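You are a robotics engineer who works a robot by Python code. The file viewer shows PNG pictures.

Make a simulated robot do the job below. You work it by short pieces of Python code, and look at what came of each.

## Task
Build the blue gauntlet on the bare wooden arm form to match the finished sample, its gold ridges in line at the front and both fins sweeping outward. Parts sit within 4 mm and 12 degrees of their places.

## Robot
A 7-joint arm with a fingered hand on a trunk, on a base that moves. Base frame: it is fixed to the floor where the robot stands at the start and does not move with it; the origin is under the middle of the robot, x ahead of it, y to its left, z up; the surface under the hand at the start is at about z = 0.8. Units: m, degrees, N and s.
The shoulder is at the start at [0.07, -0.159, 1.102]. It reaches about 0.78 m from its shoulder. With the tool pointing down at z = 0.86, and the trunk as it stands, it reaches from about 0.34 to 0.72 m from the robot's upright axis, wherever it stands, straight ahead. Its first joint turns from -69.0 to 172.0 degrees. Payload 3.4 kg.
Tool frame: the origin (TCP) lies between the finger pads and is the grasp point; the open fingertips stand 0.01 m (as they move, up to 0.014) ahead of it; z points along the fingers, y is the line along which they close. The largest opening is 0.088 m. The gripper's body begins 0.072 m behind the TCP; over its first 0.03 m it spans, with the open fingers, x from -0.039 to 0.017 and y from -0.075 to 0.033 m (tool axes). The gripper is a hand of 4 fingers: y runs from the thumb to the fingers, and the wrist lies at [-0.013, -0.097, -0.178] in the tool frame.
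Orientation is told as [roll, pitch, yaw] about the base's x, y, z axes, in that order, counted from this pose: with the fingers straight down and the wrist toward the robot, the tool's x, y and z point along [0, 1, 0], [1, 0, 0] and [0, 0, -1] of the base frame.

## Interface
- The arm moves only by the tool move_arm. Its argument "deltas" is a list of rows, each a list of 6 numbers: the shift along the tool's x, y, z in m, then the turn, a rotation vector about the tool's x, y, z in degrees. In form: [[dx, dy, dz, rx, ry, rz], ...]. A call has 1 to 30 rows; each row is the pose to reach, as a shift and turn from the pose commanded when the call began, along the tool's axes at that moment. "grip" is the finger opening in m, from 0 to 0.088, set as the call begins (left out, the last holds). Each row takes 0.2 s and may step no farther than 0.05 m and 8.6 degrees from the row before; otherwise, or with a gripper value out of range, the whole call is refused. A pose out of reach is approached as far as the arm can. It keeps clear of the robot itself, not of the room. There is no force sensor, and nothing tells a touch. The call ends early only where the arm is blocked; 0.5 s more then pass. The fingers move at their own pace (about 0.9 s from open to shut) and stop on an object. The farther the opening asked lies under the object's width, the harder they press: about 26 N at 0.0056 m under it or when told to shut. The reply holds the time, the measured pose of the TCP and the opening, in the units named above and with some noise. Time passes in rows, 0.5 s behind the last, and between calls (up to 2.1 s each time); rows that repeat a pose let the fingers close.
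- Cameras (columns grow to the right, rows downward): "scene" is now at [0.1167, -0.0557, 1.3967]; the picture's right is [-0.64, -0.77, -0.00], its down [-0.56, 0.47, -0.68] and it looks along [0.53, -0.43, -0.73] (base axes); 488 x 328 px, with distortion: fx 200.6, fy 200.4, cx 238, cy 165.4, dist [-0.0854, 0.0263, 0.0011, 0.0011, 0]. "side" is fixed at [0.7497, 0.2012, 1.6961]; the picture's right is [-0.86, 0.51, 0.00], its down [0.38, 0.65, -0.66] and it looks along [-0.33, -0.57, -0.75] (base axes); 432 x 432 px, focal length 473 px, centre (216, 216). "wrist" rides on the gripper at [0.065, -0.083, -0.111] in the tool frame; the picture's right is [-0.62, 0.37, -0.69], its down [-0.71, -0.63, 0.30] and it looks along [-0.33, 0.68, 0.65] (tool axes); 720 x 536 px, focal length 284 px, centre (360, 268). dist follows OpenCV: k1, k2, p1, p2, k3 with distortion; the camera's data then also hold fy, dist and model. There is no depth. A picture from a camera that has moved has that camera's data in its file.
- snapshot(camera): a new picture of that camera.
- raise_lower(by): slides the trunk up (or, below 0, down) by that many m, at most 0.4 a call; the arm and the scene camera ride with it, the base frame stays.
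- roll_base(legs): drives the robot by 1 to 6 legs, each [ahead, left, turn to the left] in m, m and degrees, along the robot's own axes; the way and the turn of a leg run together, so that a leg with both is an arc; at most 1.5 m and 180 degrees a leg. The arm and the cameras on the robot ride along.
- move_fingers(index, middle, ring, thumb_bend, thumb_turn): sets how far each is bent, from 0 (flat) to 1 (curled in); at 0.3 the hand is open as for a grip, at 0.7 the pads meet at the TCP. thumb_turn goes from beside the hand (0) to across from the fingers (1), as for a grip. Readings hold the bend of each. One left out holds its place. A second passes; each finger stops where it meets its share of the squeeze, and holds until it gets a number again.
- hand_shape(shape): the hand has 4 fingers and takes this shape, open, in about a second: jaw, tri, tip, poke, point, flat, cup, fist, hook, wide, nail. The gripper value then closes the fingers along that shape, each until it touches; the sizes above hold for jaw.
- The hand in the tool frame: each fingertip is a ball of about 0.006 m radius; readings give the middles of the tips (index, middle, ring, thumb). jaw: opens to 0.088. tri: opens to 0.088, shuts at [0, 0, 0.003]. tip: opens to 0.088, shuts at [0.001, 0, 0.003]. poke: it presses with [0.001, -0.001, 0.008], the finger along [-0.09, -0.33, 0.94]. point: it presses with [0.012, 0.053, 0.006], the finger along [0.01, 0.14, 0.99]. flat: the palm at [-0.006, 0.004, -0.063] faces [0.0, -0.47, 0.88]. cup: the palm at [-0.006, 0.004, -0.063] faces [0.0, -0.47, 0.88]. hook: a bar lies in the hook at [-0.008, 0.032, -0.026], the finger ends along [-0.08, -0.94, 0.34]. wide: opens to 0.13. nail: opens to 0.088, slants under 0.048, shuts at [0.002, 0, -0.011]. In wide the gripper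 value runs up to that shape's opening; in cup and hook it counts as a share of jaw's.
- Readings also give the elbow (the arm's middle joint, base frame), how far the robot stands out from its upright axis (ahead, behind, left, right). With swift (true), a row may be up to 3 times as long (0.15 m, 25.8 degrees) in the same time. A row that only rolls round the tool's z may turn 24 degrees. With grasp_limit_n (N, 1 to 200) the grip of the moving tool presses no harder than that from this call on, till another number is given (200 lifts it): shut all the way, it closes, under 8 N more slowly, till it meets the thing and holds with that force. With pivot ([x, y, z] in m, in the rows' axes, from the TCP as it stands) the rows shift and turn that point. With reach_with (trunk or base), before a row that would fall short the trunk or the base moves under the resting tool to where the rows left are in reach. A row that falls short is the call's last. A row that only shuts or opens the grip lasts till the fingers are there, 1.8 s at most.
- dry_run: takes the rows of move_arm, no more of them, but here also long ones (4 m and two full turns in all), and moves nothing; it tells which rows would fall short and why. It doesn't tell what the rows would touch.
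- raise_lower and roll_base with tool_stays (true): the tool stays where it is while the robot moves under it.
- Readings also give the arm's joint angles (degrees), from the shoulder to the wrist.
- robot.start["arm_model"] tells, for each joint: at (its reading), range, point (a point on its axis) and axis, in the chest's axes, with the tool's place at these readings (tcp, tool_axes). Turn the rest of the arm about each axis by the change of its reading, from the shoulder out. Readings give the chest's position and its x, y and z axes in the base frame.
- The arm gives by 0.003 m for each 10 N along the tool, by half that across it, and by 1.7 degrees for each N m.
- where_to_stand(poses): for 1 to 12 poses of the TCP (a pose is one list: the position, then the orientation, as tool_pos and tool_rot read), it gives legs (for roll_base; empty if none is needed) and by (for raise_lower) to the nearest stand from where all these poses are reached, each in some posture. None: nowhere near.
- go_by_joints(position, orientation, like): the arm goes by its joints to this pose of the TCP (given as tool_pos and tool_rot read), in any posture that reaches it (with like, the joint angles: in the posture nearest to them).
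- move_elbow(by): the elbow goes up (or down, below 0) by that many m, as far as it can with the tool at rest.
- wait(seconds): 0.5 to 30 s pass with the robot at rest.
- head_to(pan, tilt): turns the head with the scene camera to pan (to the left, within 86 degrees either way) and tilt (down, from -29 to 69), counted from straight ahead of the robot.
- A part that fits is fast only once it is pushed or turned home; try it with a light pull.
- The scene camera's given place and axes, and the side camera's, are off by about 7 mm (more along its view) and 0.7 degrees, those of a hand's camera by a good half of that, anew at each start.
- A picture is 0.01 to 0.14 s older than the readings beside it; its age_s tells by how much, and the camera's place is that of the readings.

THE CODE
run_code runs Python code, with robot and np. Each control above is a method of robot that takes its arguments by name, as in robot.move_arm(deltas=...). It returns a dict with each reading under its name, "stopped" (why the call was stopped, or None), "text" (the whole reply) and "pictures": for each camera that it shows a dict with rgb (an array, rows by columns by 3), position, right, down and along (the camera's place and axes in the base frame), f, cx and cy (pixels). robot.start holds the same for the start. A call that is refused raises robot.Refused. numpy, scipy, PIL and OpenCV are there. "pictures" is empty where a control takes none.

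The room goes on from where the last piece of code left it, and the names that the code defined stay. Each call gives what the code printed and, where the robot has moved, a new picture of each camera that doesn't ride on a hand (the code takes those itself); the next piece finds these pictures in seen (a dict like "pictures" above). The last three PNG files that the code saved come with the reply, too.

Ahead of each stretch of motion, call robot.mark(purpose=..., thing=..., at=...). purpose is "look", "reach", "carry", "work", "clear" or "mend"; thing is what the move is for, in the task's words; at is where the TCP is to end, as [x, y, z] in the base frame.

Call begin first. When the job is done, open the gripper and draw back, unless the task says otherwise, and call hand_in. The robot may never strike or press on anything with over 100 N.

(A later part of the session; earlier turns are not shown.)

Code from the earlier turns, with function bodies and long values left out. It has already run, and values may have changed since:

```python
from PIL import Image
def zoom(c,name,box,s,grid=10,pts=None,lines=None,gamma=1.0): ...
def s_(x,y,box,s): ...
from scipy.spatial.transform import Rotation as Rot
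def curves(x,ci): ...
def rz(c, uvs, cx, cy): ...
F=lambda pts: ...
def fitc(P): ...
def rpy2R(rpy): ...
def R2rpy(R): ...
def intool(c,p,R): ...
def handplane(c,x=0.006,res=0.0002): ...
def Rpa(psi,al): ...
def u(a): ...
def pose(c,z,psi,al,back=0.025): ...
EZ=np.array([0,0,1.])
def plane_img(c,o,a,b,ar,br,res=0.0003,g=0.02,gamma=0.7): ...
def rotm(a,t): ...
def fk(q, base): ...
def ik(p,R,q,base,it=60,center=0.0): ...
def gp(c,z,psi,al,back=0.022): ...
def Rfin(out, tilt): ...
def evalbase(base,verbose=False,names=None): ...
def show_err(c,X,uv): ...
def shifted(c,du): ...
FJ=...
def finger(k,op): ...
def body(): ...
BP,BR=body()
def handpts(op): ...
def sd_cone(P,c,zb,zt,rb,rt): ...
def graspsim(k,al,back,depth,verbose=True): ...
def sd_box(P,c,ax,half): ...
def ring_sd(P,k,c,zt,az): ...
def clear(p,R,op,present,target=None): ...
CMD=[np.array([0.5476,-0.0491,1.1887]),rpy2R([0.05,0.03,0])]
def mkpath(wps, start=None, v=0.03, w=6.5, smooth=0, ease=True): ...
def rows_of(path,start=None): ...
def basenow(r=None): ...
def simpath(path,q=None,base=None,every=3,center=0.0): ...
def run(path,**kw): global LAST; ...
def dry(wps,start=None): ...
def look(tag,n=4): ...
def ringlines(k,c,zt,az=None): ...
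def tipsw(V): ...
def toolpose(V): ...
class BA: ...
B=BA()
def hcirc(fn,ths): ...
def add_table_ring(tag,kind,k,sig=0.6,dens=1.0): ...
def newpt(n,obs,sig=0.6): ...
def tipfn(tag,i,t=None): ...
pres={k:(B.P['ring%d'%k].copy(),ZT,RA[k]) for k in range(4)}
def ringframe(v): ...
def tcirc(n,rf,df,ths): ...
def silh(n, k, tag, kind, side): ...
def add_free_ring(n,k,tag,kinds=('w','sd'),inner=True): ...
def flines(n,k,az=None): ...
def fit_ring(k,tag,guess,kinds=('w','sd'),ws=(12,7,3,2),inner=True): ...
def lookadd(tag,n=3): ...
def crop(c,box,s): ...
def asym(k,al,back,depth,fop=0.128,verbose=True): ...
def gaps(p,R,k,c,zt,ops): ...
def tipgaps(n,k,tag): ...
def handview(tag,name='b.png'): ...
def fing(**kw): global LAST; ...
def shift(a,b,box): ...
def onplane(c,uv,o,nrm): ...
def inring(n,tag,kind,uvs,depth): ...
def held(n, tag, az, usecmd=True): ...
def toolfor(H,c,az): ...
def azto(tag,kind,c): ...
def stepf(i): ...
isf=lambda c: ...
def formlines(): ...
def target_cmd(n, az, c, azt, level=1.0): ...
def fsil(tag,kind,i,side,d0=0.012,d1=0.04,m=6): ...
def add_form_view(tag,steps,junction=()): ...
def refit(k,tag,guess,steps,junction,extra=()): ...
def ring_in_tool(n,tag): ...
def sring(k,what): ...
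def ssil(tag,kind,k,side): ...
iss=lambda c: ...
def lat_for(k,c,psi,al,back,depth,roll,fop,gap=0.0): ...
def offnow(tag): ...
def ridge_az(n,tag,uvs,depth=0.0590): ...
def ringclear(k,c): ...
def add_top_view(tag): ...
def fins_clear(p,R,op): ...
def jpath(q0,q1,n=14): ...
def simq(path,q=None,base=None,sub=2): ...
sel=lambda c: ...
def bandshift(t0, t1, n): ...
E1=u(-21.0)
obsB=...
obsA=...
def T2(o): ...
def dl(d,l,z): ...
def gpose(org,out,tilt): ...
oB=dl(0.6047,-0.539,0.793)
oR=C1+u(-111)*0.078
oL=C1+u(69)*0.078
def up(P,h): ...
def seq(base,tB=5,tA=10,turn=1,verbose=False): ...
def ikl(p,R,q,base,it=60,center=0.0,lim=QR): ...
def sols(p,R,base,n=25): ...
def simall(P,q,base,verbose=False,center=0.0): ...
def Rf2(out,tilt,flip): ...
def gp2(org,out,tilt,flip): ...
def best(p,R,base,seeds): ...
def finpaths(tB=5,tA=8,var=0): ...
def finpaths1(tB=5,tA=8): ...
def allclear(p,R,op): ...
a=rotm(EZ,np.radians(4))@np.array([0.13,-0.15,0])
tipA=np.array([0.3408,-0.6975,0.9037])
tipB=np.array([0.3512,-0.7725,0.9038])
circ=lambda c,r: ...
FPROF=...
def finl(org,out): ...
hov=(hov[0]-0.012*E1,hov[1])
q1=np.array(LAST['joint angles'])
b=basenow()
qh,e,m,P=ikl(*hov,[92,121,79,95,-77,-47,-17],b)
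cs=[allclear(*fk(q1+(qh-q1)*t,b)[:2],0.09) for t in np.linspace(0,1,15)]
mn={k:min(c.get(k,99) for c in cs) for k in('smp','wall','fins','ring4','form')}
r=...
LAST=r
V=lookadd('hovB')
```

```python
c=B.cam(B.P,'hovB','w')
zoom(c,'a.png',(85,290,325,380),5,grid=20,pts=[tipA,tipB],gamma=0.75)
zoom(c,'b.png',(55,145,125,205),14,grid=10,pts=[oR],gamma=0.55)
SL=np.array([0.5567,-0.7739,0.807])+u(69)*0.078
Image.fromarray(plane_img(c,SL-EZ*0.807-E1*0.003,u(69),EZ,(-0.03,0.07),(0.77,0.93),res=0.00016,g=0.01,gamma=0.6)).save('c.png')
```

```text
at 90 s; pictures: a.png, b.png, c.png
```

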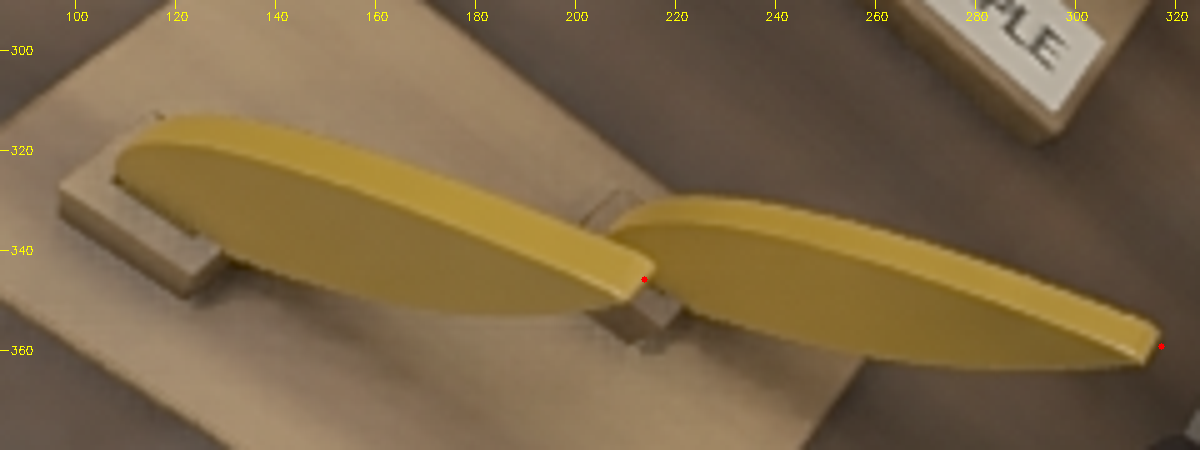

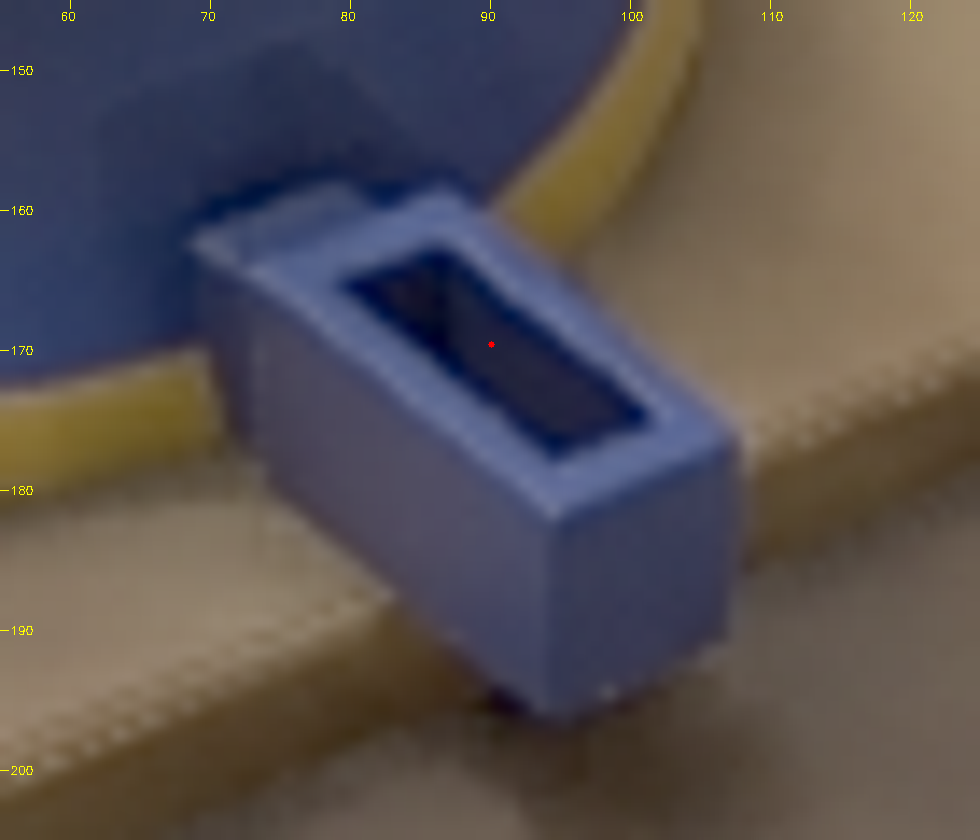

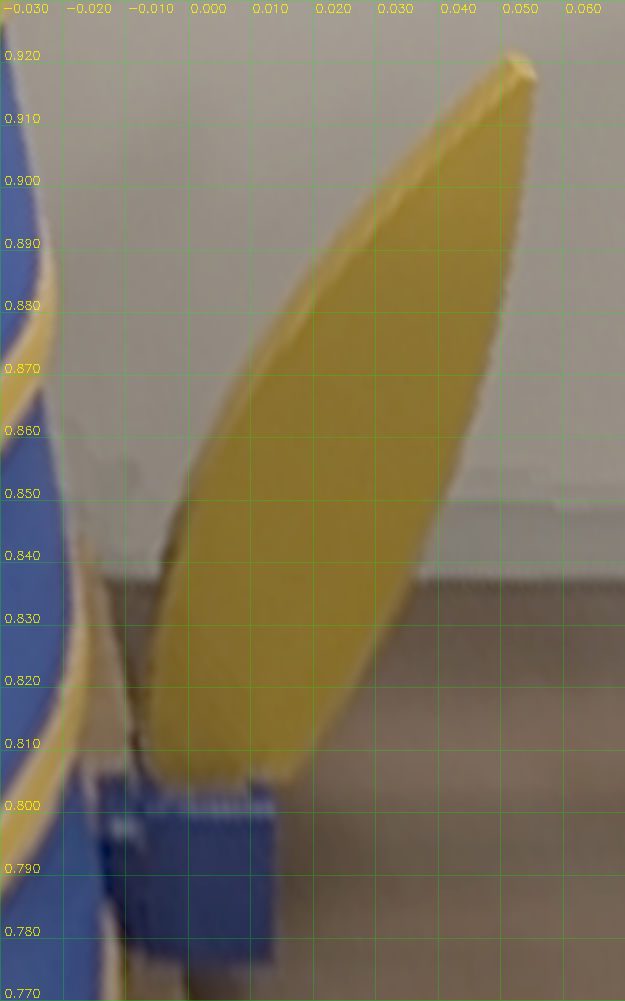

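```python
HF=0.113
B.add('fsh',[-0.0065,-0.002,0.006,0.0, 0.0155,0.0385,0.001,0.0, 0.0545,0.0062],[0.0005,0.01,0.01,0.01,0.003,0.01,0.01,0.01,0.0005,0.001],force=True)
def fedge(P,side,b):
    s=P['fsh']; t=b/HF; k=s[:4] if side<0 else s[4:8]
    lin=k[0]+(s[8]-k[0])*t; m0=(k[0]+s[8])/2
    return lin+4*t*(1-t)*((k[1]-m0)+k[2]*(2*t-1)*0.5+k[3]*(2*t-1)**2)
B.P['fsh'][[1,2,5,6]]=[0.005,0.0,0.0425,0.0]; B.prior['fsh']=(B.P['fsh'].copy(),B.prior['fsh'][1])
def fframe(v):
    R=np.stack([u(v[3]),u(v[3]+90),EZ],1)@Rot.from_rotvec(np.radians([v[4],v[5],0])).as_matrix(); return v[:3],R
def fpts(P,n,a,t,b):
    o,R=fframe(P[n]); return o+np.stack(np.broadcast_arrays(a,t,b),1)@R.T
def fcurve(n,side,bs,ts,tf=None):
    def fn(P):
        t=ts*P['fsh'][9]/2; a=fedge(P,side,bs); a2=fedge(P,side,bs+1e-3)
        return fpts(P,n,a,t,bs),fpts(P,n,a2,t,bs+1e-3),fpts(P,n,a+side*1e-3,t*(1.3 if tf else 1),bs)
    return fn
def addfin(n,tag,kind,sides=((-1,0.012,0.105),(1,0.012,0.105)),N=16,sig=0.5,minmag=6):
    c=B.cam(B.P,tag,kind); o,R=fframe(B.P[n]); cl=R.T@(c['position']-o)
    for side,b0,b1 in sides:
        bs=np.linspace(b0,b1,N); a=fedge(B.P,side,bs); da=(fedge(B.P,side,bs+1e-3)-a)/1e-3
        vis=side*((cl[0]-a)-da*(cl[2]-bs))>0      # edge face seen from camera
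        ts=np.where(vis,-1,1)*np.sign(cl[1])
        B.curve(tag,kind,fcurve(n,side,bs,ts),'gold',-1,sig,minmag,name=n)
def finlines(n,P=None):
    P=P or B.P; bs=np.linspace(0,HF,30); L=[]
    for t in(-1,1):
        a=np.r_[fedge(P,-1,bs),fedge(P,1,bs[::-1]),fedge(P,-1,bs[:1])]; b=np.r_[bs,bs[::-1],0]; L.append(fpts(P,n,a,t*P['fsh'][9]/2,b))
    return L
sg=[0.01]*3+[4,1.5,1.5]
B.add('fA',np.r_[dl(0.5682,-0.4735,0.792),-111,0,0],sg,force=True); B.add('fB',np.r_[dl(0.6047,-0.539,0.792),-111,0,0],sg,force=True); B.add('fS',np.r_[SL[:2],0.805,69,0,0],[0.004]*3+[2,0.3,0.3],force=True)
B.prior['ThovB']=(np.zeros(6),np.array([0.0015]*3+[0.12]*3))
B.curves=[c for c in B.curves if c['name'] not in('fA','fB','fS')]
addfin('fA','hovB','w',((-1,0.012,0.10),(1,0.012,0.095))); addfin('fB','hovB','w',((-1,0.015,0.105),(1,0.02,0.105))); addfin('fS','hovB','w',((-1,0.03,0.105),(1,0.005,0.105)))
addfin('fS','ret4','w',((-1,0.04,0.105),(1,0.005,0.105)))
addfin('fB','ret2','w',((-1,0.012,0.10),(1,0.04,0.10))); addfin('fA','ret2','w',((-1,0.04,0.10),))
for t in('ret1','seat1','seat4'):
    addfin('fB',t,'w',((-1,0.03,0.105),(1,0.04,0.105))); addfin('fA',t,'w',((-1,0.04,0.105),(1,0.06,0.105)))
tipf=lambda n,t=0:(lambda P:fpts(P,n,np.array([P['fsh'][8]-0.0008]),t*P['fsh'][9]/2,np.array([HF-0.0015]))[0])
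B.pts=[c for c in B.pts if c['name'] not in('fA','fB','fS')]
for n,o in(('fA',obsA+[('hovB','w',s_(640,283,(85,290),5))]),('fB',obsB+[('hovB','w',s_(1153,345,(85,290),5))])):
    for t,k,uv in o: B.point(t,k,tipf(n),uv,0.5,n)
only=lambda c:c['name'] in('fA','fB','fS')
B.solve(['fA','fB'],lambda c:only(c) and 'uv' in c)
for w in(5,3,2):
    B.search(w,only); print(B.solve(['fA','fB','fS','fsh','ThovB'],only,cov=True))
np.set_printoptions(precision=4,suppress=True)
for n in['fA','fB','fS','fsh','ThovB']: print(n,B.P[n],B.sd[n])
B.resid(B.P,only,detail=True)
c=B.cam(B.P,'hovB','w'); zoom(c,'a.png',(85,290,325,380),5,grid=20,lines=finlines('fA')+finlines('fB'),gamma=0.75)
zoom(c,'b.png',(230,60,300,200),7,grid=20,lines=finlines('fS'),gamma=0.75)
```

```text
(np.float64(78.27075846324495), 418)
(np.float64(78.33861456645933), 418)
(np.float64(53.28199783780648), 417)
fA [   0.363    -0.6397    0.7953 -110.8002   -0.2054    2.4648] [0.0003 0.0009 0.0005 0.1896 0.1838 0.4694]
fB [   0.3733   -0.7128    0.7957 -110.8111   -0.2036    2.7941] [0.0003 0.0009 0.0005 0.2336 0.1906 0.4864]
fS [ 0.5796 -0.697   0.8111 66.1979 -0.1038 -0.1982] [0.001  0.0008 0.0009 0.9862 0.2725 0.2742]
fsh [-0.0065  0.0062 -0.0007 -0.0012  0.013   0.0433 -0.0055 -0.0007  0.0546  0.0056] [0.0005 0.0007 0.0014 0.0014 0.0012 0.0006 0.0016 0.0013 0.0005 0.0001]
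ThovB [ 0.0021  0.0022  0.0001  0.046  -0.1636 -0.1808] [0.0002 0.0004 0.0007 0.1094 0.0932 0.0846]
hovB w fA n 14/16 med 0.02 mad 0.05
hovB w fA n 16/16 med 0.01 mad 0.05
hovB w fB n 16/16 med -0.13 mad 0.13
hovB w fB n 16/16 med -0.17 mad 0.19
hovB w fS n 16/16 med 0.13 mad 0.14
hovB w fS n 16/16 med 0.06 mad 0.09
ret4 w fS n 16/16 med -0.02 mad 0.13
ret4 w fS n 16/16 med 0.04 mad 0.11
ret2 w fB n 16/16 med -0.00 mad 0.12
ret2 w fB n 16/16 med -0.02 mad 0.02
ret2 w fA n 16/16 med 0.02 mad 0.12
ret1 w fB n 16/16 med 0.27 mad 0.27
ret1 w fB n 16/16 med -0.09 mad 0.20
ret1 w fA n 16/16 med 0.06 mad 0.10
ret1 w fA n 16/16 med 0.12 mad 0.15
seat1 w fB n 16/16 med 0.27 mad 0.27
seat1 w fB n 16/16 med 0.22 mad 0.28
seat1 w fA n 16/16 med -0.21 mad 0.21
seat1 w fA n 16/16 med 0.16 mad 0.16
seat4 w fB n 16/16 med -0.35 mad 0.35
seat4 w fB n 16/16 med 0.07 mad 0.08
seat4 w fA n 13/16 med -0.47 mad 0.47
seat4 w fA n 16/16 med 0.07 mad 0.08
ret1 w fA [-0.2 -0.2]
seat1 w fA [-0.6 -0.3]
start sd fA [-0.3  0.8]
grip1 sc fA [-0.7 -0.1]
hovB w fA [-0.3 -0.1]
ret1 w fB [-0.3 -0.3]
seat1 w fB [-0.4 -0.1]
start sd fB [0.  0.3]
grip1 sc fB [-1.1  0.4]
hovB w fB [-0.3  0.6]
at 90 s; pictures: a.png, b.png
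```

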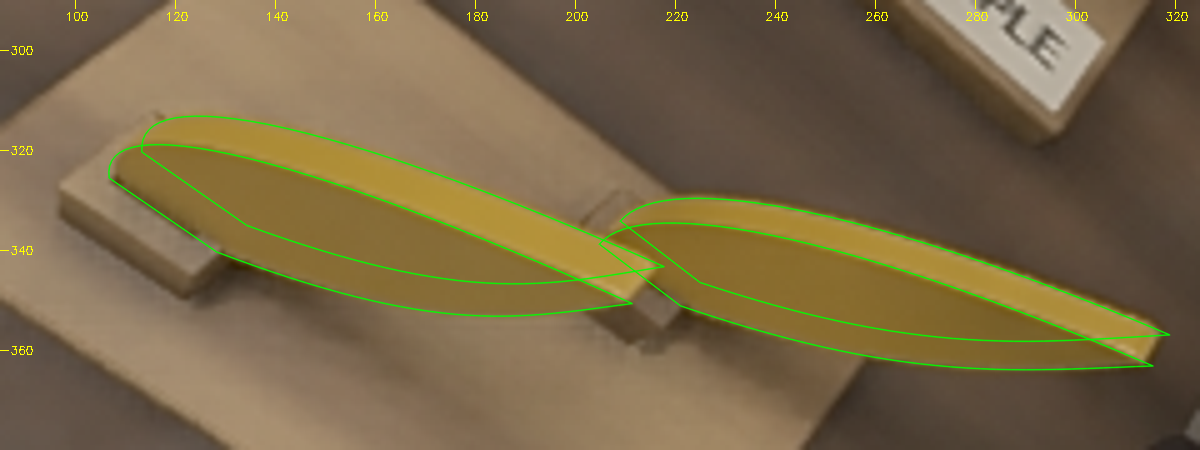

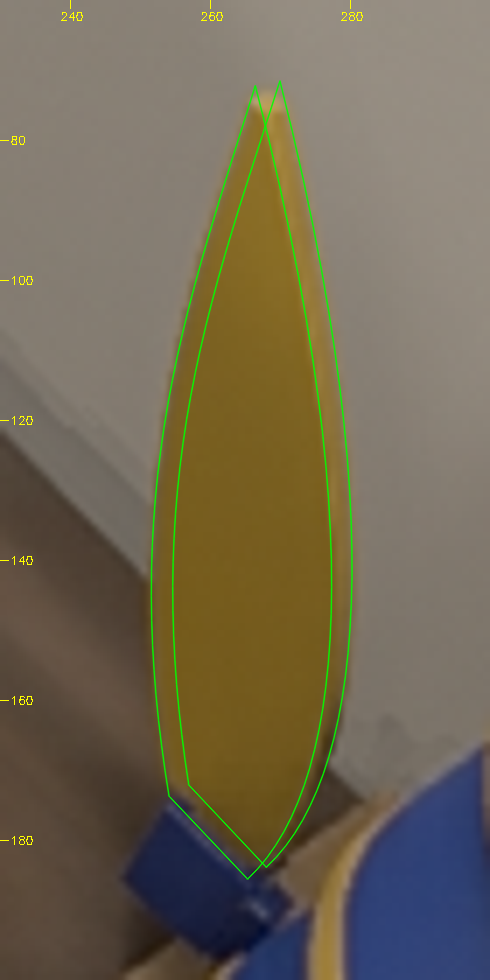

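```python
GO,GZ=0.024,0.062
def toolon(v,tilt,go=GO,gz=GZ):
    # tool pose on a fin with pose v; tilt relative to the fin's own upright
    o,R=fframe(np.asarray(v,float)); R0_=np.stack([u(0),u(90),EZ],1)
    return o+R@np.array([go,0,gz]),R@Rfin(0,tilt)
for tilt in(2,5,8):
    gB=toolon(B.P['fB'],tilt); gR=toolon(np.r_[oR,-111,0,0],tilt); gL=toolon(np.r_[oL,69,0,0],tilt)
    print(tilt,'B',np.round(gB[0],4),allclear(*gB,0.04)); print('   R',clear(*gR,0.04,pres),clear(*up(gR,0.04),0.04,pres)); print('   L',clear(*gL,0.04,pres))
i=np.argsort(-BP[:,0])[:12]; print(np.c_[BP[i],BR[i]])
```

```text
2 B [ 0.3639 -0.7381  0.8564] {'smp': 86, 'wall': 61, 'back': 229, 'fins': 7}
   R {'ring2': 36, 'ring3': 38, 'ring4': 36, 'ridge4': 36} {'ring3': 39}
   L {'ring2': 40, 'ring4': 39}
5 B [ 0.3639 -0.7381  0.8564] {'smp': 86, 'wall': 52, 'back': 229, 'fins': 5}
   R {'ring2': 36, 'ring3': 39, 'ring4': 40} {'ring3': 39}
   L {'ring2': 39}
8 B [ 0.3639 -0.7381  0.8564] {'smp': 86, 'wall': 43, 'back': 229, 'fins': 3}
   R {'ring2': 36, 'ring3': 40} {'ring3': 38}
   L {'ring2': 39}
[[ 0.068  -0.089  -0.117   0.018 ]
 [ 0.0599 -0.0868 -0.1191  0.008 ]
 [ 0.0478 -0.0835 -0.1223  0.008 ]
 [ 0.0356 -0.0802 -0.1254  0.008 ]
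 [ 0.0235 -0.0768 -0.1286  0.008 ]
 [ 0.013  -0.0609 -0.1301  0.008 ]
 [ 0.013  -0.0537 -0.1205  0.008 ]
 [ 0.013  -0.0699 -0.1421  0.008 ]
 [ 0.0113 -0.0735 -0.1318  0.008 ]
 [ 0.011  -0.0457 -0.1265  0.008 ]
 [ 0.011  -0.062  -0.1481  0.008 ]
 [ 0.011  -0.0778 -0.1361  0.008 ]]
at 90 s; pictures: none, as the robot has not moved
```

```python
off=offnow('hovB'); pT,RT_=B.tool(B.P,'hovB'); dR=RT_@CMD[1].T; print('off',off,np.degrees(Rot.from_matrix(dR).as_rotvec()))
TILT=3
gB=toolon(B.P['fB'],TILT); gBc=(gB[0]-off,gB[1])
robot.mark(purpose="reach",thing="gold fin (rear one in the holder)",at=[float(a) for a in gB[0]])
r=fing(index=0.5,middle=0.5,ring=0.3,thumb_bend=0.5,thumb_turn=0.97)
print(r['fingertips'],r['bend'])
path=mkpath([up(gBc,0.07),gBc],smooth=1,v=0.025); print(simq(path),len(path))
```

```text
off [ 0.0027  0.002  -0.0004] [ 0.1128 -0.1193 -0.3202]
stopped None
clock 91.8
tool_pos [0.3516, -0.741, 0.9833]
opening 0.0452
bend [0.47, 0.5, 0.79, 0.5, 0.98]
fingertips [[0.0049, 0.0313, 0.004], [-0.0092, 0.0285, 0.0028], [-0.0216, 0.0035, -0.0229], [0.0037, -0.0286, 0.0026]]
[[0.0049, 0.0313, 0.004], [-0.0092, 0.0285, 0.0028], [-0.0216, 0.0035, -0.0229], [0.0037, -0.0286, 0.0026]] [0.47, 0.5, 0.79, 0.5, 0.98]
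(array([ 96.6279, 110.059 ,  52.7379,  83.8594, -60.734 , -26.2871, -32.3932]), 27, np.float64(0.0), 6) 7
at 92 s; pictures: scene, side
```

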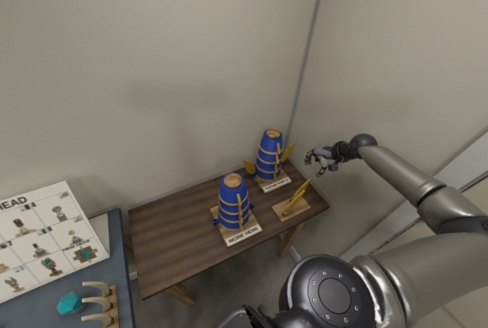

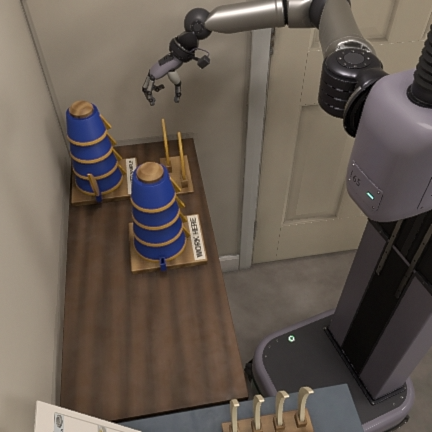

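```python
s=robot.snapshot(camera='wrist'); print(s['text'])
V=lookadd('hovB2'); V['sckey']='sc2'
zoom(V['w'],'a.png',(260,200,520,440),4,grid=20,gamma=0.7)
zoom(V['sd'],'b.png',(125,30,225,130),9,grid=20,gamma=0.7)
zoom(V['sc'],'c.png',(290,130,370,200),12,grid=20,gamma=0.7)
```

```text
taken
at 92 s; pictures: a.png, b.png, c.png
```

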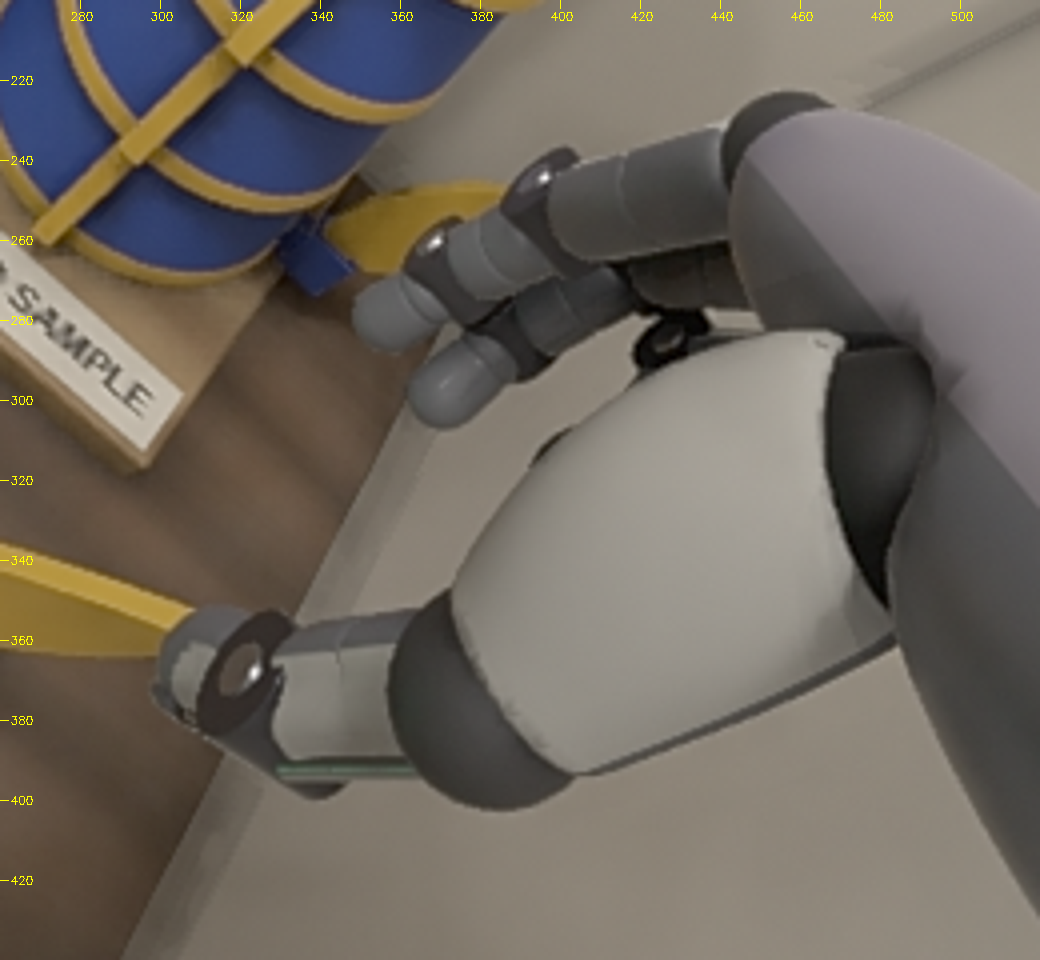

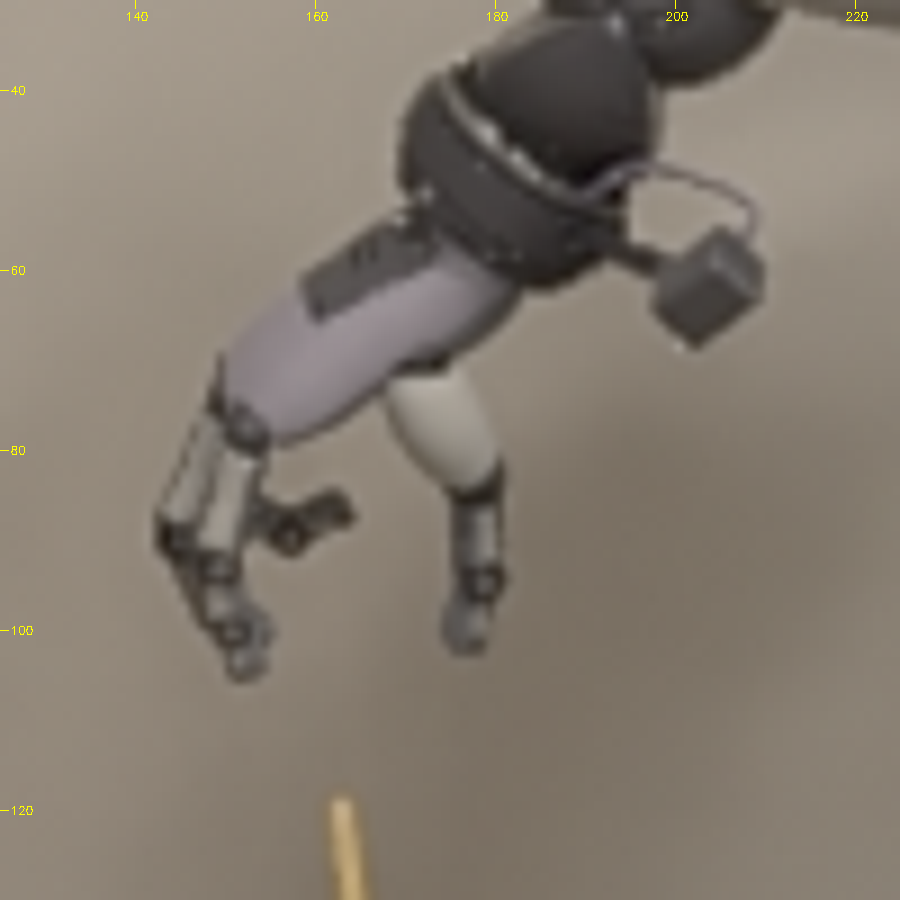

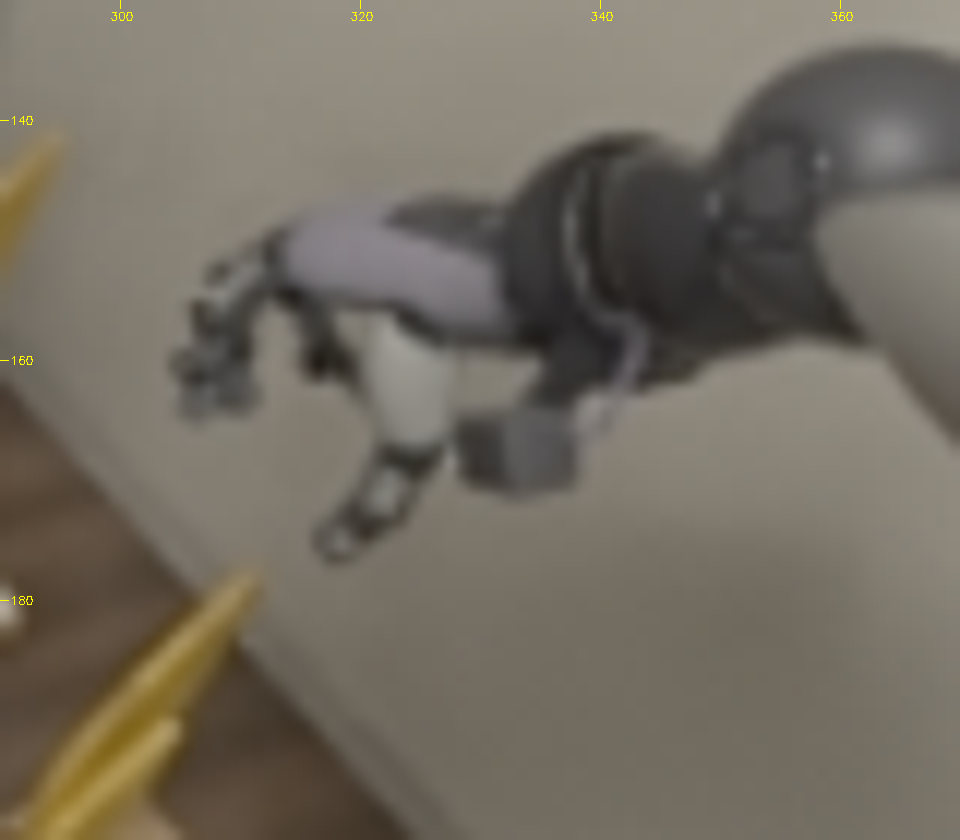

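```python
r=run(mkpath([up(gBc,0.058)],v=0.025)); print(r['bend'],r['fingertips'])
V=lookadd('preB'); V['sckey']='sc2'
zoom(V['w'],'a.png',(100,150,520,470),3,grid=20,gamma=0.7)
```

```text
stopped None t 93.3 pos [0.3606, -0.7409, 0.9139] err mm [-0.6 -0.8 -1. ] deg [ 0.04  0.09 -0.29] open 0.0419 
 q [93.0, 115.6, 67.4, 90.5, -72.2, -36.0, -21.6] elbow [0.0473, -0.5607, 1.1898] chest [0.1262, -0.1485, 1.2081]
[0.5, 0.5, 0.55, 0.5, 0.98] [[0.0051, 0.0275, 0.0043], [-0.0092, 0.0285, 0.0028], [-0.022, 0.0268, -0.007], [0.0037, -0.0286, 0.0026]]
at 93 s; pictures: scene, side, a.png
```

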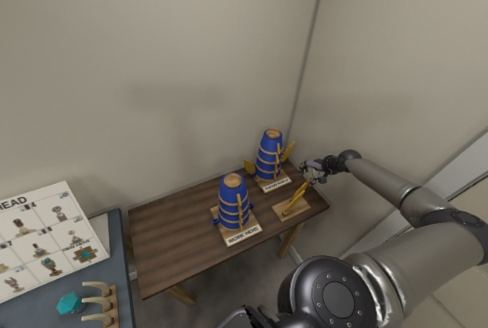

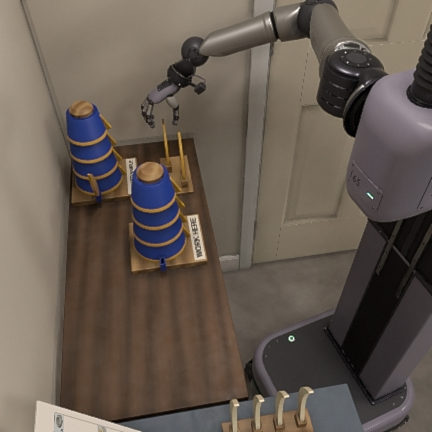

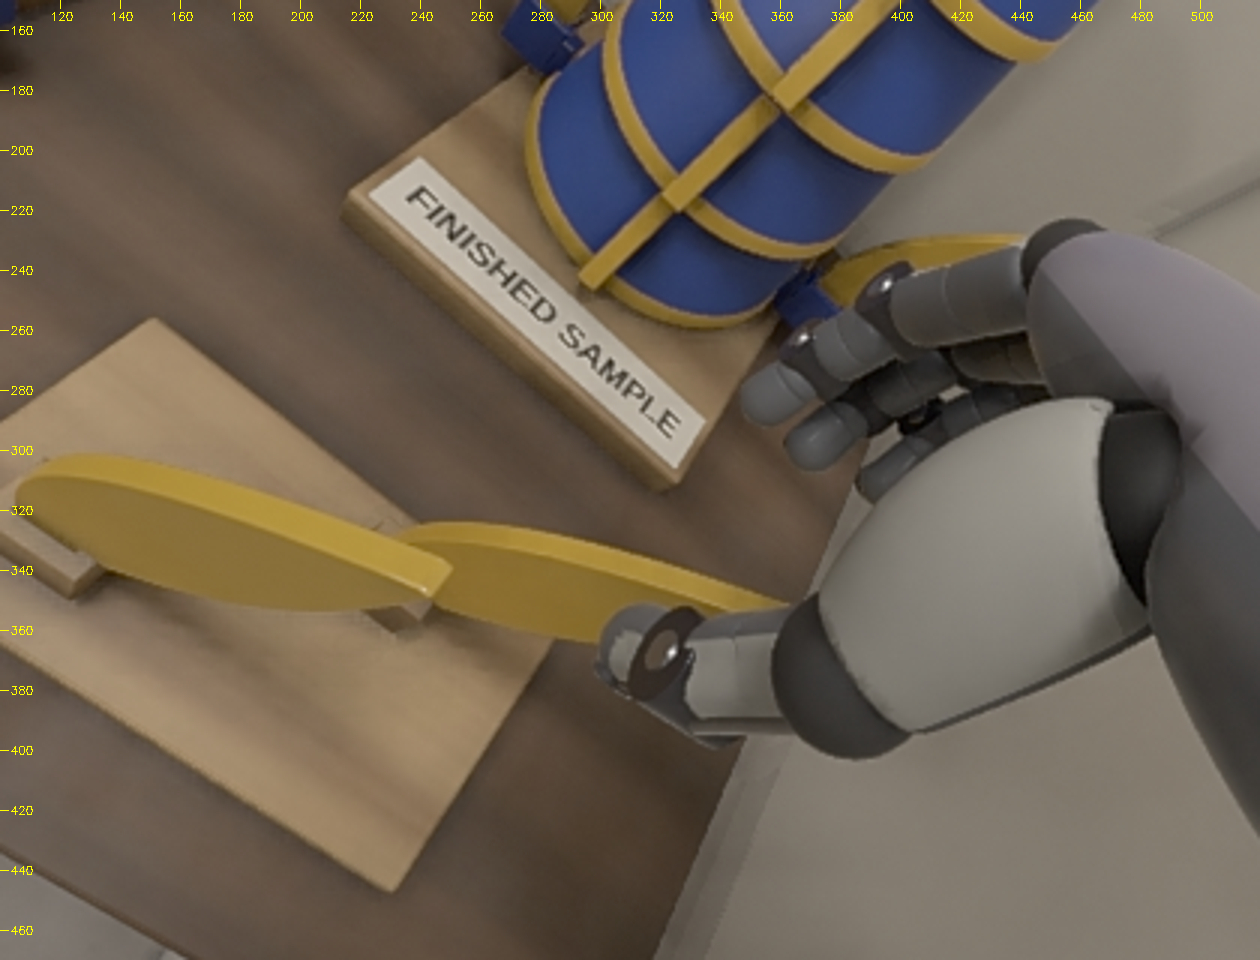

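```python
B.prior['TpreB']=(B.P['ThovB'].copy(),np.array([0.001]*3+[0.1]*3)); B.P['TpreB']=B.P['ThovB'].copy()
addfin('fA','preB','w',((-1,0.012,0.10),(1,0.012,0.095))); addfin('fB','preB','w',((-1,0.02,0.10),(1,0.015,0.055))); addfin('fS','preB','w',((-1,0.03,0.105),(1,0.005,0.105)))
B.point('preB','w',tipf('fA'),s_(443,580,(100,150),3),0.7,'fA')
B.prior['fS']=(np.r_[SL[:2],0.807,69,0,0],np.array([0.002]*3+[1,0.3,0.3]))
for w in(4,3,2):
    B.search(w,only); print(B.solve(['fA','fB','fS','fsh','ThovB','TpreB'],only,cov=True))
for n in['fA','fB','fS','fsh','ThovB','TpreB']: print(n,B.P[n],B.sd[n])
B.resid(B.P,lambda c:only(c) and c['tag']=='preB',detail=True)
off=offnow('preB'); print(off)
gB=toolon(B.P['fB'],TILT); print(gB[0]-off-gBc[0])
c=B.cam(B.P,'preB','w'); zoom(c,'a.png',(85,280,385,390),4,grid=20,lines=finlines('fA')+finlines('fB'),gamma=0.75)
```

```text
(np.float64(123.8454751625641), 518)
(np.float64(100.7525658848365), 519)
(np.float64(70.51145078271229), 519)
fA [   0.363    -0.64      0.7958 -110.8297   -0.168     2.6517] [0.0003 0.0007 0.0005 0.1813 0.1614 0.3577]
fB [   0.3733   -0.7124    0.7959 -111.0374   -0.4696    3.1204] [0.0003 0.0008 0.0005 0.2181 0.1744 0.4202]
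fS [ 0.5808 -0.6974  0.8104 67.006  -0.1321 -0.387 ] [0.0008 0.0007 0.0007 0.6859 0.2626 0.2606]
fsh [-0.0062  0.0063 -0.0004 -0.0005  0.0131  0.0432 -0.0048 -0.0002  0.0544  0.0056] [0.0005 0.0006 0.0011 0.0011 0.001  0.0005 0.0012 0.0009 0.0005 0.0001]
ThovB [ 0.0021  0.0018 -0.0003  0.036  -0.209  -0.1757] [0.0002 0.0004 0.0007 0.1023 0.0852 0.0682]
TpreB [ 0.003   0.0014  0.0013  0.0161 -0.2269 -0.2168] [0.0002 0.0003 0.0005 0.0884 0.0733 0.0657]
preB w fA n 16/16 med -0.02 mad 0.10
preB w fA n 16/16 med -0.00 mad 0.09
preB w fB n 16/16 med -0.03 mad 0.05
preB w fB n 13/16 med -0.14 mad 0.14
preB w fS n 16/16 med 0.17 mad 0.17
preB w fS n 16/16 med 0.12 mad 0.12
preB w fA [-0.4  0.5]
[0.0028 0.0014 0.0006]
[-0.      0.0006 -0.001 ]
at 93 s; pictures: a.png
```

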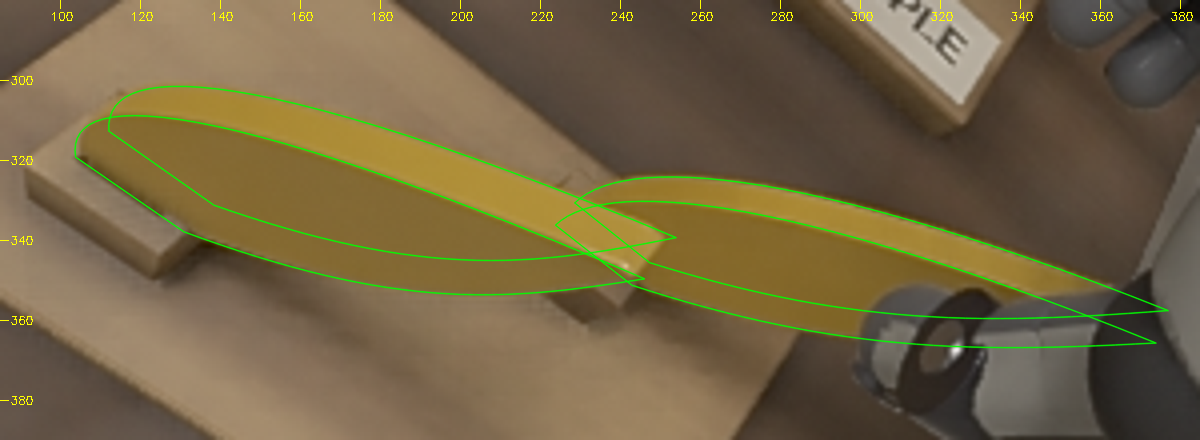

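```python
def findist(n,P,Rr):
    bs=np.linspace(0,HF-0.001,40); X=np.vstack([fpts(B.P,n,fedge(B.P,-1,bs)*(1-s)+fedge(B.P,1,bs)*s,0*bs,bs) for s in np.linspace(0,1,12)])
    D=np.linalg.norm(P[:,None]-X[None],axis=2).min(1)-0.003-Rr; i=D.argmin(); return round(D[i]*1000,1),i
for go,gz in[(0.0165,0.058),(0.030,0.062)]:
    g=toolon(B.P['fB'],TILT,go,gz)
    for op in(0.088,0.05,0.03,0.006):
        out=[]
        for h in(0.058,0.03,0.0):
            P,Rr=handpts(op); Pw=P@g[1].T+g[0]+EZ*h; d,i=findist('fA',Pw,Rr); out.append((d,np.round(P[i],3)))
        print(go,op,out,'own',findist('fB',BP@g[1].T+g[0],BR)[0])
print(FJ['t'])
```

```text
0.0165 0.088 [(np.float64(18.4), array([ 0.   , -0.05 ,  0.001])), (np.float64(16.1), array([ 0.   , -0.042, -0.023])), (np.float64(15.6), array([ 0.001, -0.034, -0.052]))] own 6.9
0.0165 0.05 [(np.float64(14.2), array([ 0.   , -0.03 ,  0.006])), (np.float64(15.2), array([ 0.   , -0.032, -0.021])), (np.float64(16.0), array([ 0.001, -0.031, -0.052]))] own 6.9
0.0165 0.03 [(np.float64(18.0), array([ 0.   , -0.021,  0.002])), (np.float64(16.4), array([ 0.   , -0.027, -0.022])), (np.float64(16.4), array([ 0.001, -0.029, -0.053]))] own 6.9
0.0165 0.006 [(np.float64(24.7), array([ 0.   , -0.013, -0.005])), (np.float64(19.0), array([ 0.   , -0.022, -0.026])), (np.float64(17.1), array([ 0.001, -0.028, -0.052]))] own 6.9
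0.03 0.088 [(np.float64(31.2), array([ 0.   , -0.05 ,  0.001])), (np.float64(29.5), array([ 0.   , -0.043, -0.019])), (np.float64(29.4), array([ 0.001, -0.035, -0.049]))] own 10.3
0.03 0.05 [(np.float64(27.6), array([ 0.   , -0.029,  0.008])), (np.float64(28.7), array([ 0.   , -0.032, -0.017])), (np.float64(29.6), array([ 0.001, -0.032, -0.049]))] own 10.3
0.03 0.03 [(np.float64(30.4), array([ 0.   , -0.019,  0.008])), (np.float64(29.6), array([ 0.   , -0.027, -0.019])), (np.float64(29.9), array([ 0.001, -0.03 , -0.05 ]))] own 10.3
0.03 0.006 [(np.float64(36.0), array([ 0.   , -0.011, -0.001])), (np.float64(31.9), array([ 0.   , -0.02 , -0.022])), (np.float64(30.5), array([ 0.001, -0.028, -0.049]))] own 10.3
(array([[ 0.002 , -0.024 , -0.08  ],
       [ 0.001 , -0.037 , -0.043 ],
       [ 0.    , -0.044 , -0.017 ],
       [ 0.    , -0.0495,  0.001 ]]), array([[ 0.002 , -0.024 , -0.08  ],
       [ 0.001 , -0.041 , -0.045 ],
       [ 0.    , -0.056 , -0.024 ],
       [ 0.    , -0.0702, -0.0122]]), [0.013, 0.009, 0.008, 0.007])
at 93 s; pictures: none, as the robot has not moved
```

```python
GO,GZ=0.0165,0.058
def gripon(v,pre=-2):
    p,R=toolon(v,TILT,GO,GZ); return p,R@rotm(EZ,np.radians(pre))
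gB=gripon(B.P['fB']); gBc=(gB[0]-off,gB[1])
robot.mark(purpose="reach",thing="gold fin (rear one in the holder)",at=[float(a) for a in gB[0]])
r=robot.hand_shape(shape='jaw'); LAST=r; print(r['fingertips'])
r=run(mkpath([up(gBc,0.035),gBc],smooth=0.7,v=0.018),grip=0.026); print(r['bend'],r['fingertips'])
V=lookadd('atB'); V['sckey']='sc2'
def setT(tag,ref,s=(0.001,0.1)):
    B.prior['T'+tag]=(B.P['T'+ref].copy(),np.array([s[0]]*3+[s[1]]*3)); B.P['T'+tag]=B.P['T'+ref].copy()
setT('atB','preB')
c=B.cam(B.P,'atB','w'); zoom(c,'a.png',(100,200,460,440),3,grid=20,lines=finlines('fA')+finlines('fB'),gamma=0.75)
```

```text
[[0.0046, 0.0487, 0.0021], [-0.0088, 0.0494, 0.0029], [-0.0237, 0.0494, 0.0005], [0.0007, -0.0502, 0.0006]]
stopped None t 95.7 pos [0.3645, -0.7323, 0.8522] err mm [ 0.6  0.  -0.1] deg [-0.24  0.02  0.14] open 0.0262 
 q [99.6, 110.7, 50.8, 84.9, -62.8, -27.1, -32.7] elbow [0.0666, -0.5681, 1.1758] chest [0.1264, -0.1485, 1.2081]
[0.61, 0.58, 0.58, 0.58, 1.0] [[0.0042, 0.0165, 0.0028], [-0.0094, 0.0188, 0.0029], [-0.0226, 0.0189, -0.0004], [-0.0003, -0.0174, 0.0018]]
at 96 s; pictures: scene, side, a.png
```

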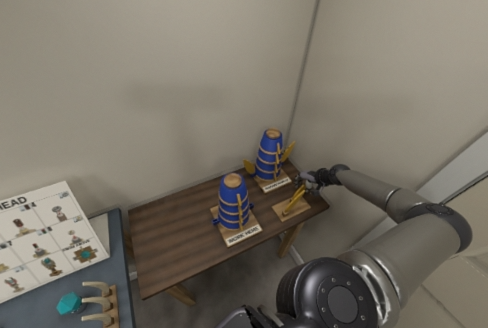

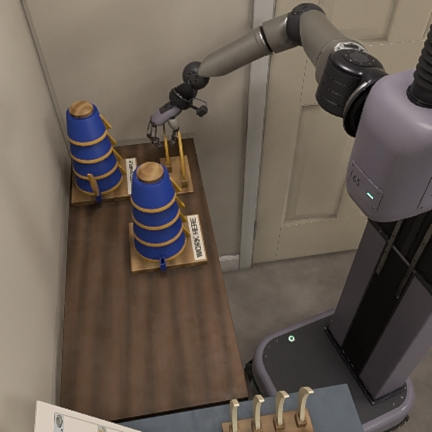

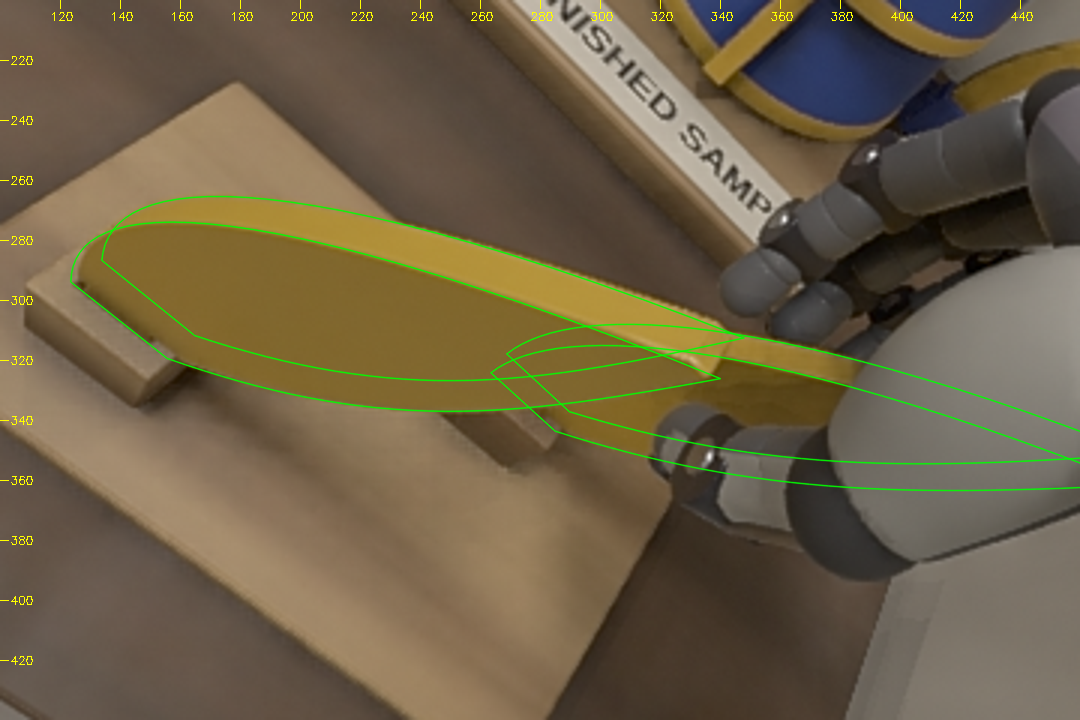

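```python
addfin('fA','atB','w',((-1,0.008,0.095),(1,0.008,0.07)),N=20); addfin('fB','atB','w',((1,0.003,0.022),),N=6); addfin('fB','atB','w',((-1,0.072,0.084),),N=5)
B.point('atB','w',tipf('fA',1),s_(712,377,(100,200),3),1.5,'tmp')
B.pts=B.pts[:-1]
for w in(3,2):
    B.search(w,only); print(B.solve(['fA','fB','fS','fsh','ThovB','TpreB','TatB'],only,cov=True))
for n in['fA','fB','fsh','TpreB','TatB']: print(n,B.P[n],B.sd[n])
B.resid(B.P,lambda c:only(c) and c['tag']=='atB',detail=True)
def fin_in_tool(n,tag):
    p,R=B.tool(B.P,tag); o,F=fframe(B.P[n]); t=F.T@(p-o); A=F.T@R; e=np.degrees(Rot.from_matrix(A@Rfin(0,0).T).as_rotvec())
    print('TCP in fin (out,thick,up) mm',np.round(t*1000,1),'hand rot about fin axes',np.round(e,2)); return t,A
fin_in_tool('fB','atB'); print(offnow('atB'))
```

```text
(np.float64(103.81891606357307), 572)
(np.float64(73.51953967400966), 574)
fA [   0.3628   -0.6407    0.7956 -110.8305   -0.1197    2.3794] [0.0002 0.0006 0.0004 0.1789 0.1538 0.3226]
fB [   0.373    -0.7131    0.7957 -111.0486   -0.4569    2.8788] [0.0002 0.0007 0.0004 0.2127 0.1702 0.3964]
fsh [-0.006   0.0058  0.001  -0.0017  0.0127  0.0428 -0.0044 -0.0005  0.0542  0.0055] [0.0004 0.0005 0.0008 0.0008 0.0009 0.0005 0.0009 0.0008 0.0004 0.0001]
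TpreB [ 0.0029  0.0014  0.0013  0.0134 -0.2306 -0.2096] [0.0002 0.0003 0.0005 0.0871 0.0695 0.0609]
TatB [ 0.0029  0.0018  0.0011  0.0129 -0.2015 -0.2178] [0.0002 0.0003 0.0005 0.0957 0.0836 0.0795]
atB w fA n 19/20 med -0.02 mad 0.09
atB w fA n 19/20 med -0.02 mad 0.07
atB w fB n 5/6 med -0.05 mad 0.07
atB w fB n 4/5 med -0.02 mad 0.13
TCP in fin (out,thick,up) mm [15.1  0.7 58.8] hand rot about fin axes [0.34 3.11 1.89]
[0.0038 0.002  0.0014]
at 96 s; pictures: none, as the robot has not moved
```

```python
F=fframe(B.P['fB'])[1]
r=run([(CMD[0]-F[:,1]*0.0005,CMD[1])],grip=0.0,grasp_limit_n=20); print(r['bend'],r['fingertips'])
V=lookadd('gripB'); V['sckey']='sc2'; setT('gripB','atB',(0.0005,0.07))
c=B.cam(B.P,'gripB','w'); zoom(c,'a.png',(220,250,420,400),6,grid=20,lines=finlines('fB'),gamma=0.7)
zoom(B.cam(B.P,'atB','w'),'b.png',(220,250,420,400),6,grid=20,lines=finlines('fB'),gamma=0.7)
```

```text
stopped None t 97.4 pos [0.3638, -0.732, 0.8518] err mm [ 0.4  0.1 -0.5] deg [-0.24  0.02  0.14] open 0.0015 
 q [99.6, 110.8, 50.7, 85.0, -62.7, -26.9, -32.8] elbow [0.0666, -0.5681, 1.1758] chest [0.1266, -0.1485, 1.208]
[0.7, 0.7, 0.71, 0.68, 1.0] [[0.0059, 0.0049, 0.0029], [-0.01, 0.0036, 0.0042], [-0.0231, 0.0032, 0.0002], [0.0017, -0.0089, 0.0023]]
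at 97 s; pictures: scene, side, a.png, b.png
```

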